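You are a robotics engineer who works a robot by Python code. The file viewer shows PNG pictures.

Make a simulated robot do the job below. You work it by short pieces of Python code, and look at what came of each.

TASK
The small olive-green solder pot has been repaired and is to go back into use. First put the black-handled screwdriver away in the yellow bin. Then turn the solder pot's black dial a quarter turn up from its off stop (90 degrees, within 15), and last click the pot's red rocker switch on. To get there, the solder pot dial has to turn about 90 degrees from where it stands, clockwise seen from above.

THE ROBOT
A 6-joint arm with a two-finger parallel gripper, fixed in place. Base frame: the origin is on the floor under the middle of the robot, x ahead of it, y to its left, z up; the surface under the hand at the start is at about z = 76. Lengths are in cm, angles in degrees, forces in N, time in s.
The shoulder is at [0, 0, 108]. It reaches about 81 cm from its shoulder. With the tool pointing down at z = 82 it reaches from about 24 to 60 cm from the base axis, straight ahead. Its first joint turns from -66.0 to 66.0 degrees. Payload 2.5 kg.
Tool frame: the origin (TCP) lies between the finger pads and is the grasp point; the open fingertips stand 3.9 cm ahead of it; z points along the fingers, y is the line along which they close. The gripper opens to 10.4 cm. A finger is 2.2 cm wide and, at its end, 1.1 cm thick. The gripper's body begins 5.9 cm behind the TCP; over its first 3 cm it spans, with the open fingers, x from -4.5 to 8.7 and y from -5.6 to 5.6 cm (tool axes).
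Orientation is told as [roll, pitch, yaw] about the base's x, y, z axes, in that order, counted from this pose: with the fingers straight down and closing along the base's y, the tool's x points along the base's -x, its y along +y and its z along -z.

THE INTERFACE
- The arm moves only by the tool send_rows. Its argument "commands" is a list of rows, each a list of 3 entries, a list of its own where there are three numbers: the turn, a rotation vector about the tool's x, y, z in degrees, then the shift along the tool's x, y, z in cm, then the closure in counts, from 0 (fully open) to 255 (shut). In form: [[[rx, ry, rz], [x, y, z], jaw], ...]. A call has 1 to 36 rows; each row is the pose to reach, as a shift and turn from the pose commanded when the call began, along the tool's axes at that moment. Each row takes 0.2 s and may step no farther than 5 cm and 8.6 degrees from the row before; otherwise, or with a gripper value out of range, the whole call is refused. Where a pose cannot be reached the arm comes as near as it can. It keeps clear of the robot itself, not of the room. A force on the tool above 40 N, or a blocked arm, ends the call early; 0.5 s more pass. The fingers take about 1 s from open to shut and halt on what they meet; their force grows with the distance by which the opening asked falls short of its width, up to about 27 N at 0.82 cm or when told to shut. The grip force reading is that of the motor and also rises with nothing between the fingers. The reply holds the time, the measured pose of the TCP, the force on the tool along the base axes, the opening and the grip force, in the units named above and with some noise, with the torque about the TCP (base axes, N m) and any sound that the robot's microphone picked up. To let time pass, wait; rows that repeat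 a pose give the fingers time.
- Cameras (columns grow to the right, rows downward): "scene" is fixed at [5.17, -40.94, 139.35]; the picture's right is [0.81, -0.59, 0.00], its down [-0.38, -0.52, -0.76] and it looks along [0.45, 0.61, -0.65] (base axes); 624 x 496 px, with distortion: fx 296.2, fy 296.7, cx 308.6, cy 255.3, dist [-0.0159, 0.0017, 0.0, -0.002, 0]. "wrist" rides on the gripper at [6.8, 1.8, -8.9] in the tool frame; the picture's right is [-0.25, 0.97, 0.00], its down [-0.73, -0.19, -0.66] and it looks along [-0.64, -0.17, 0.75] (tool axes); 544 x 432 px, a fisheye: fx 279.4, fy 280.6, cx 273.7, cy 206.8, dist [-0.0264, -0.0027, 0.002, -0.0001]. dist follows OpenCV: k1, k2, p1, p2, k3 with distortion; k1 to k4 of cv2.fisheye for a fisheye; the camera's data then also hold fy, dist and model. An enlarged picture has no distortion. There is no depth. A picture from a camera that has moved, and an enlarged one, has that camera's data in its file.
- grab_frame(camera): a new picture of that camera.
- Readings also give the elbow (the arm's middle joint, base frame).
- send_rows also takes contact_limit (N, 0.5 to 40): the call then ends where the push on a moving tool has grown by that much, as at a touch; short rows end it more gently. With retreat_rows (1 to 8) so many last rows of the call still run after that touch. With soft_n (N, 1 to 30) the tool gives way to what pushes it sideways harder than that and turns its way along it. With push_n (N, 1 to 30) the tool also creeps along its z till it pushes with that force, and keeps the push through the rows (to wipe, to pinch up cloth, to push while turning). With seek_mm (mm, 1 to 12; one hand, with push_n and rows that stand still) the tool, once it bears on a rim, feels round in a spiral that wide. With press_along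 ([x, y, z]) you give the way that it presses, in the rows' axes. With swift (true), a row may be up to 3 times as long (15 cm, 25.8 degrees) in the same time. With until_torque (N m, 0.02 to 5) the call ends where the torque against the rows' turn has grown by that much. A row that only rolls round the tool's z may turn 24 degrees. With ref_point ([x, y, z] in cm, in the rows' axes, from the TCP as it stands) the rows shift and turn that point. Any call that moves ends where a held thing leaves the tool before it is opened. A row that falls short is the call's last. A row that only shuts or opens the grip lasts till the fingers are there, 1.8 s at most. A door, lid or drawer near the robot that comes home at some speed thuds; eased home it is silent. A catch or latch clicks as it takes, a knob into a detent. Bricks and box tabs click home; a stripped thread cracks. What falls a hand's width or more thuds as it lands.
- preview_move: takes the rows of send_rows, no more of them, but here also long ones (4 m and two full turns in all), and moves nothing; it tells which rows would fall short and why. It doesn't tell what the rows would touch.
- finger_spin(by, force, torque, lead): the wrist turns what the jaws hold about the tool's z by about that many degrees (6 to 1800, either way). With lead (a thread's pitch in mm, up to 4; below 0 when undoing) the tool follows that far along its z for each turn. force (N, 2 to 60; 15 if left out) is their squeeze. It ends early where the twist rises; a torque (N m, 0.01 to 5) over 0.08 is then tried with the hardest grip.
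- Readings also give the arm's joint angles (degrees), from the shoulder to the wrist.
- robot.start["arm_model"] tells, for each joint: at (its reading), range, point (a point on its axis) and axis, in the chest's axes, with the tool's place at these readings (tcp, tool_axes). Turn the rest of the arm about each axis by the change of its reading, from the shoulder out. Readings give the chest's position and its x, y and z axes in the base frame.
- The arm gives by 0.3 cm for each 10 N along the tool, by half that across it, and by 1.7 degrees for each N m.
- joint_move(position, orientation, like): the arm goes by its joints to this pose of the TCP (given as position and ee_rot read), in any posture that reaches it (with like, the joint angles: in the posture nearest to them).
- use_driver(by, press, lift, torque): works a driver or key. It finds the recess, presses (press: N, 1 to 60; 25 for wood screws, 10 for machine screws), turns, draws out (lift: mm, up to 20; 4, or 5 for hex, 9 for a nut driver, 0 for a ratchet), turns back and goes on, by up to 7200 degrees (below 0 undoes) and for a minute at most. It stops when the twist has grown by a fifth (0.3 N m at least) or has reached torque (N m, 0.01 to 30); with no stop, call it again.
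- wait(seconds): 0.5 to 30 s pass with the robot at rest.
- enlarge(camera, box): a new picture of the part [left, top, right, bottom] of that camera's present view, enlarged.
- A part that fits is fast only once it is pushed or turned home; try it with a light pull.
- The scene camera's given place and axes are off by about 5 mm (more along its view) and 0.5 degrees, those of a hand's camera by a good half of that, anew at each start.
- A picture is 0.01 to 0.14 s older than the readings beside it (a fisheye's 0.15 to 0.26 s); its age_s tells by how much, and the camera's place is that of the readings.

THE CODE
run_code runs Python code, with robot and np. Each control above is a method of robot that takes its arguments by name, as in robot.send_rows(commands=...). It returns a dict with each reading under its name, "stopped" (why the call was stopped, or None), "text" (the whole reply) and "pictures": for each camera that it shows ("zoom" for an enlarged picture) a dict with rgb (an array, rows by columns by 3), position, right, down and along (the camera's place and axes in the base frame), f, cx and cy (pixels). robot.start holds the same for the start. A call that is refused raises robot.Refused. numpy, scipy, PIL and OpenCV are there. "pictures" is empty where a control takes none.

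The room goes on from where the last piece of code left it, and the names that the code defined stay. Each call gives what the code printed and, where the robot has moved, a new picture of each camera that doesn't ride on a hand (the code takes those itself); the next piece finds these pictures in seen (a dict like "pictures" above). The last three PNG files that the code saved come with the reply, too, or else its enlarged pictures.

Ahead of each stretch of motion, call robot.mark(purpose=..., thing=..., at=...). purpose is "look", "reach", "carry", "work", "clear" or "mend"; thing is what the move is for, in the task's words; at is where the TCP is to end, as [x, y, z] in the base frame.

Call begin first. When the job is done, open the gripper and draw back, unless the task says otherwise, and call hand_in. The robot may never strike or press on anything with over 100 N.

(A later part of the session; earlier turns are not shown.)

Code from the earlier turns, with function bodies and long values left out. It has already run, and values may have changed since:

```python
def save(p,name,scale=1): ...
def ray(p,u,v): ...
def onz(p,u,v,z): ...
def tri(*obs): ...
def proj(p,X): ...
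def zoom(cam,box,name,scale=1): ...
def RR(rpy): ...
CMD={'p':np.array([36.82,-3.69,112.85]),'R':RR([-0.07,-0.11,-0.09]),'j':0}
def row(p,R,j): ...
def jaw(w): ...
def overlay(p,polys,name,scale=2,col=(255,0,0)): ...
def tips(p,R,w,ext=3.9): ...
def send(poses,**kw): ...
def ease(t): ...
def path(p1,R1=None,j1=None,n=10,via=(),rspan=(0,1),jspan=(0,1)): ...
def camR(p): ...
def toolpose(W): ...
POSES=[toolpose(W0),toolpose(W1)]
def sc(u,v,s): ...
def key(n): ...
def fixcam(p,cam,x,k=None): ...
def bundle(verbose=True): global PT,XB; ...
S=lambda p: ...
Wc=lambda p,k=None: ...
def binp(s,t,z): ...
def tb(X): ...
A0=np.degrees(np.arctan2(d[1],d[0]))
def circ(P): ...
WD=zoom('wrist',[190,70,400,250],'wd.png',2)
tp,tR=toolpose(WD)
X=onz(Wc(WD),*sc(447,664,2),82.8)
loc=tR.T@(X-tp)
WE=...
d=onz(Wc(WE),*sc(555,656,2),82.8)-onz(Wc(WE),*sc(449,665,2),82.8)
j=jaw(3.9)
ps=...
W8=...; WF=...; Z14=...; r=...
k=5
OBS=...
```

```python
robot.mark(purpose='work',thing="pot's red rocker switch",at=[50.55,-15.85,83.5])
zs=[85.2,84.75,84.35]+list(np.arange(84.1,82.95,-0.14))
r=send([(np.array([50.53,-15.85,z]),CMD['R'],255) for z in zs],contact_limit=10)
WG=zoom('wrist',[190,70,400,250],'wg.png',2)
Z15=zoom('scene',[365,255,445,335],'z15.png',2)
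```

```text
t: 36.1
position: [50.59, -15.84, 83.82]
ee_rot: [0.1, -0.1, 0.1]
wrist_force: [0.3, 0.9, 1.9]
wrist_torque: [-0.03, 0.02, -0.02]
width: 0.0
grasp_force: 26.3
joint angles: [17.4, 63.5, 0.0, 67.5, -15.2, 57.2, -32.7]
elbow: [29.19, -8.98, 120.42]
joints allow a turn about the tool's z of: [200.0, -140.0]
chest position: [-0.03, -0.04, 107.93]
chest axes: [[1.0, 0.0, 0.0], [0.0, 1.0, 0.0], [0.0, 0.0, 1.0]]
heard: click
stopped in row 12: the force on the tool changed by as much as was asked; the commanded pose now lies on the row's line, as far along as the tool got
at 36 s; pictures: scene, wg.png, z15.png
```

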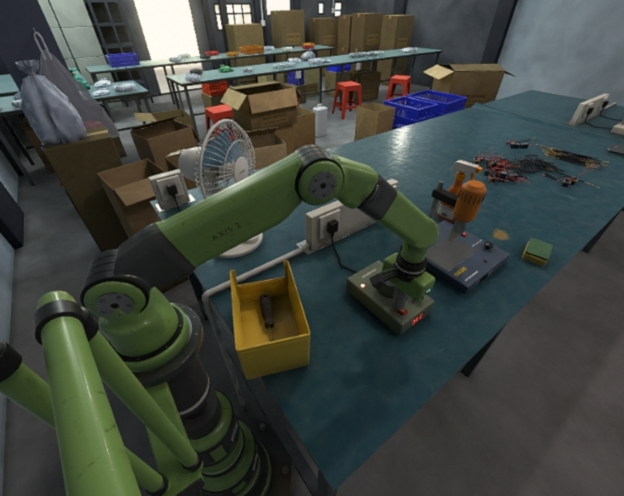

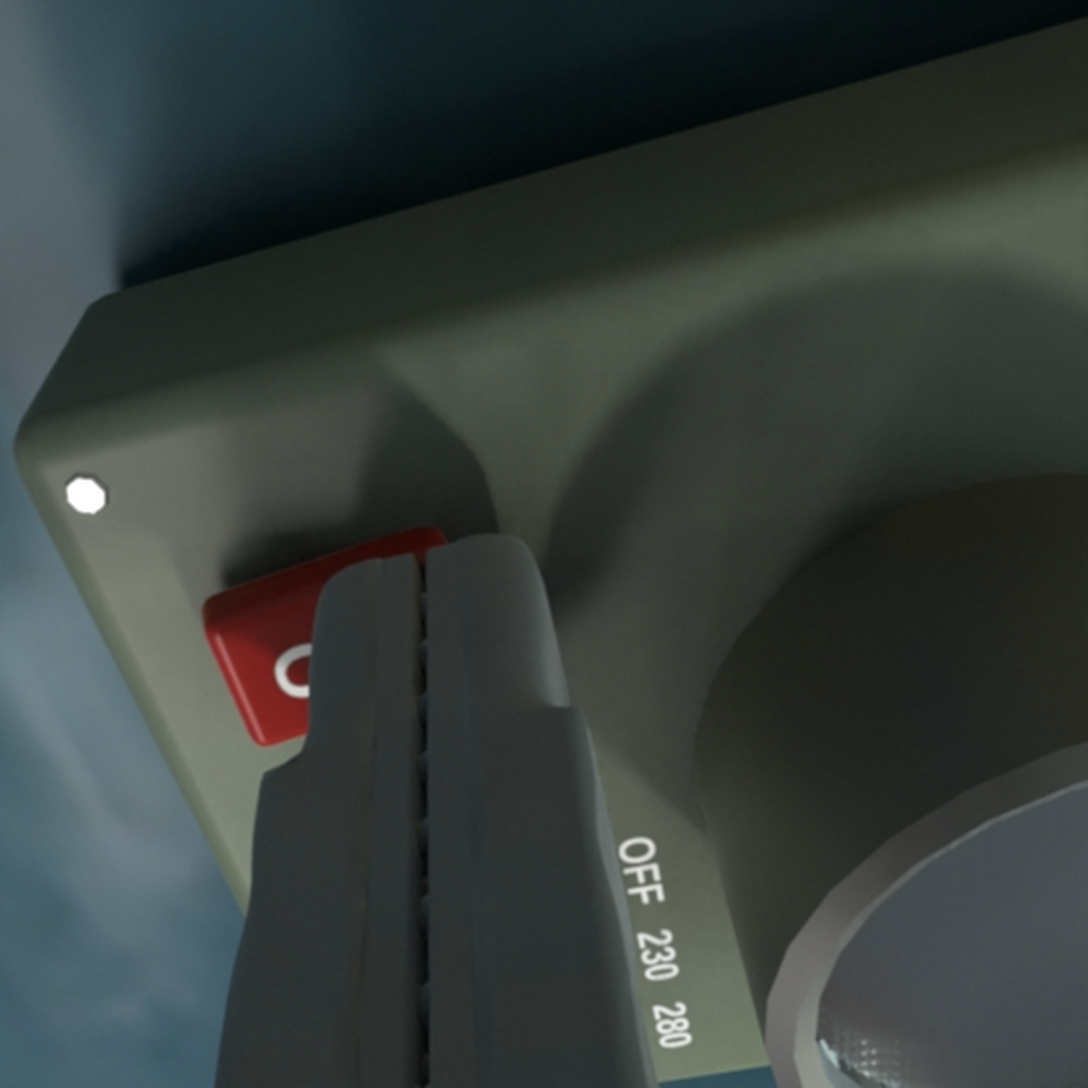

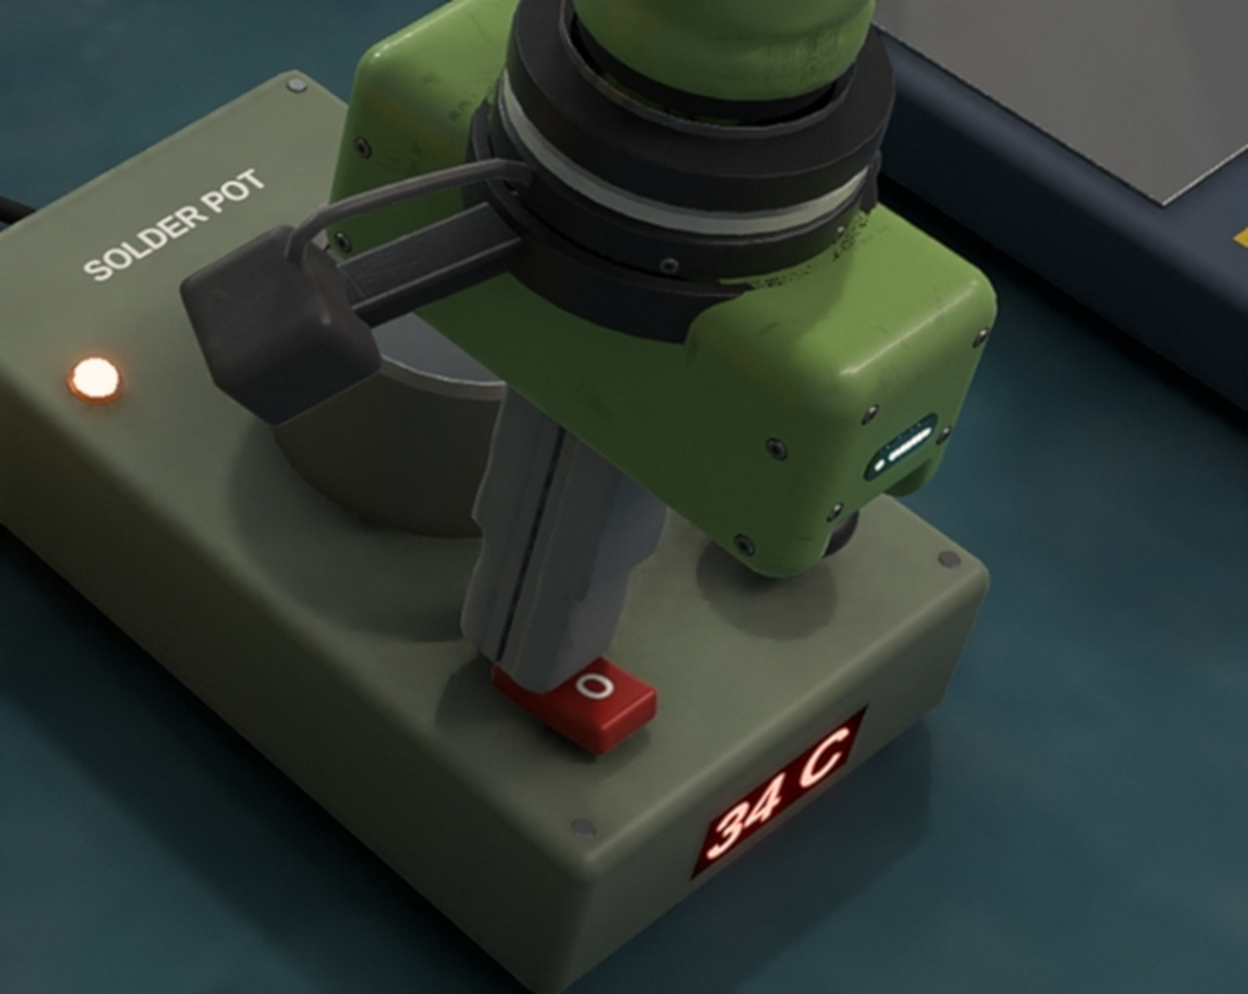

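```python
robot.mark(purpose='clear',thing="pot's red rocker switch",at=[41,-10,104])
r=send(path([41,-10,104],RR([0,0,0]),0,n=13,via=[[50.5,-15.9,95]],jspan=(0.4,0.9)))
Z16=zoom('scene',[365,255,445,335],'z16.png',2)
Z17=zoom('scene',[195,255,355,385],'z17.png')
W9=robot.grab_frame(camera='wrist')['pictures']['wrist']; save(W9,'w9.png',2)
```

```text
t: 39.1
position: [40.91, -10.0, 103.92]
ee_rot: [0.1, 0.0, 0.1]
wrist_force: [-0.6, -0.1, -0.2]
wrist_torque: [0.01, 0.0, 0.03]
width: 10.37
grasp_force: 0.0
joint angles: [13.6, 27.0, 0.0, 93.5, -19.3, 69.9, -32.8]
elbow: [16.98, -3.87, 136.25]
joints allow a turn about the tool's z of: [200.0, -140.0]
chest position: [-0.03, -0.04, 107.93]
chest axes: [[1.0, 0.0, 0.0], [0.0, 1.0, 0.0], [0.0, 0.0, 1.0]]
at 39 s; pictures: scene, z16.png, z17.png, w9.png
```

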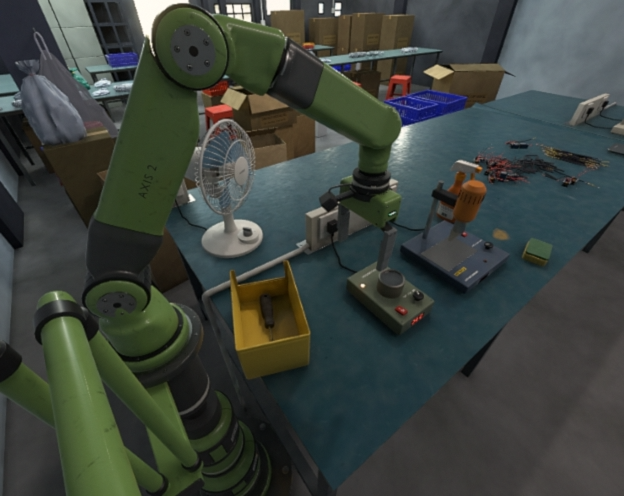

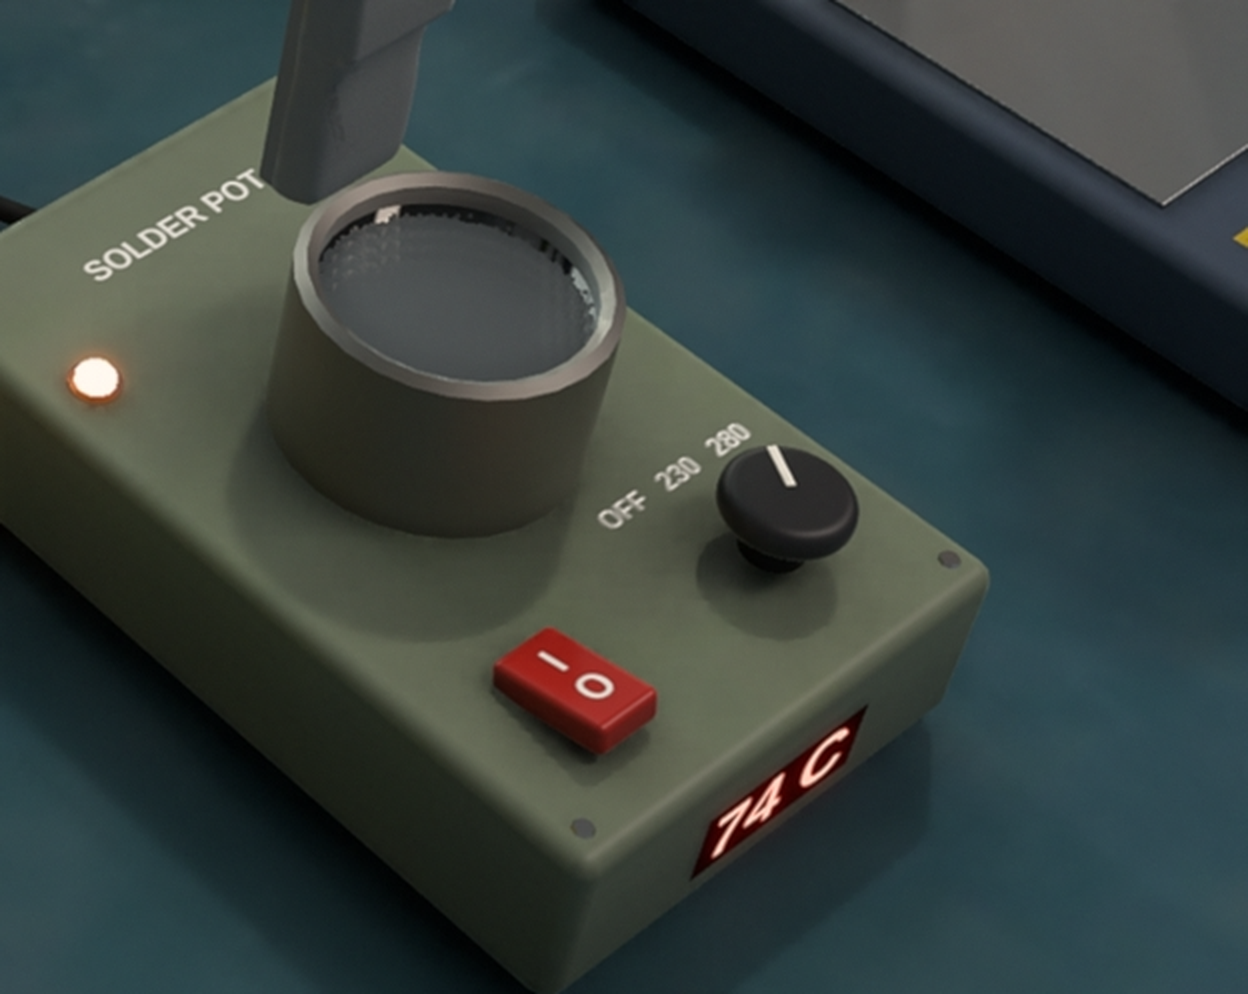

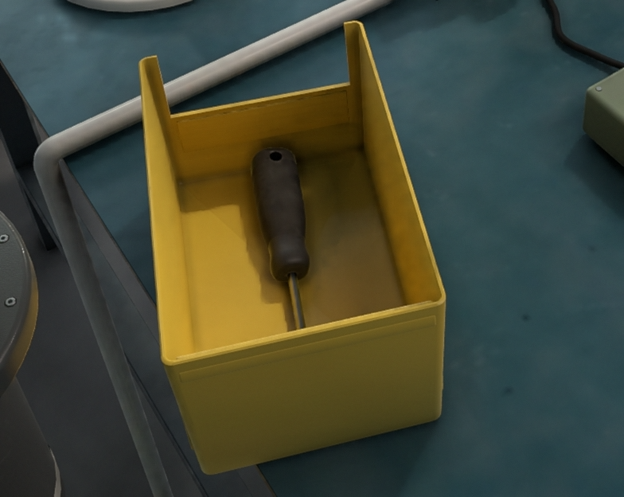

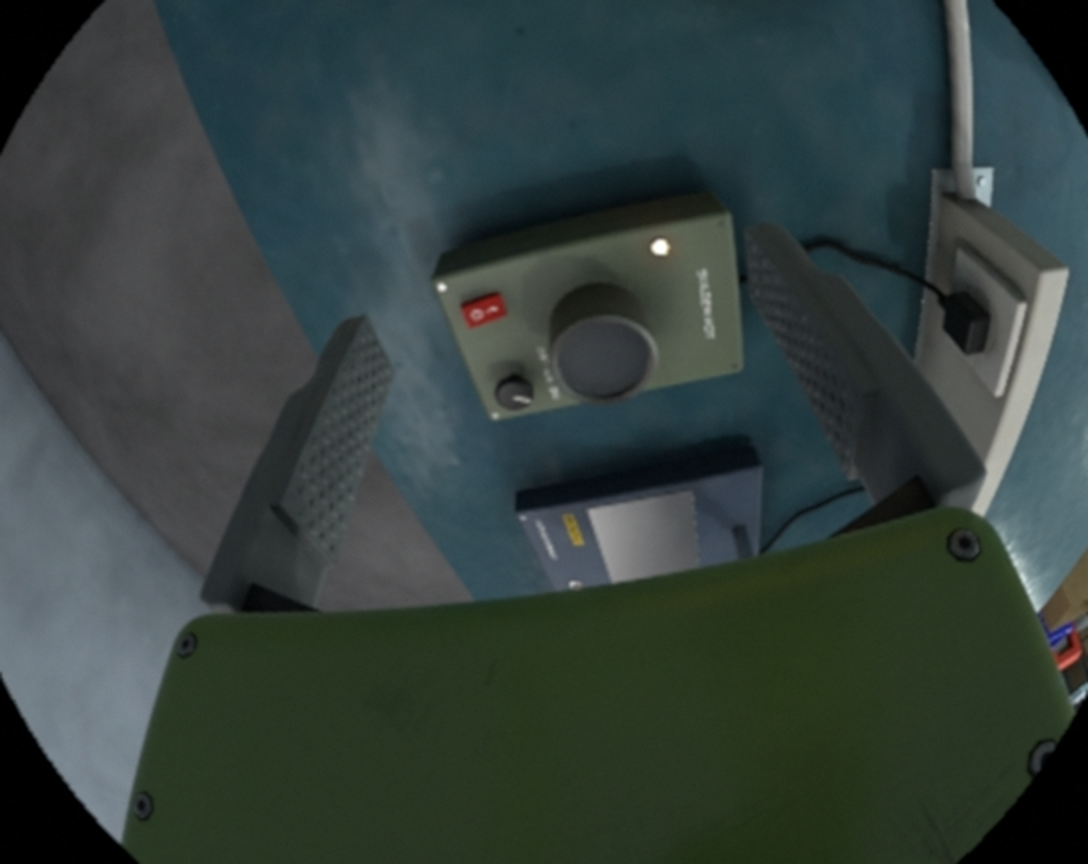

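```python
d=onz(S(Z16),*sc(772,447,2),82.8)-onz(S(Z16),*sc(791,486,2),82.8); a=np.degrees(np.arctan2(d[1],d[0])); print(a,'turned clockwise by',A0-a)
```

```text
58.60425149910325 turned clockwise by 91.49550733554355
at 39 s; pictures: none, as the robot has not moved
```

Request:
hand_in()

```text
Handed in.
```

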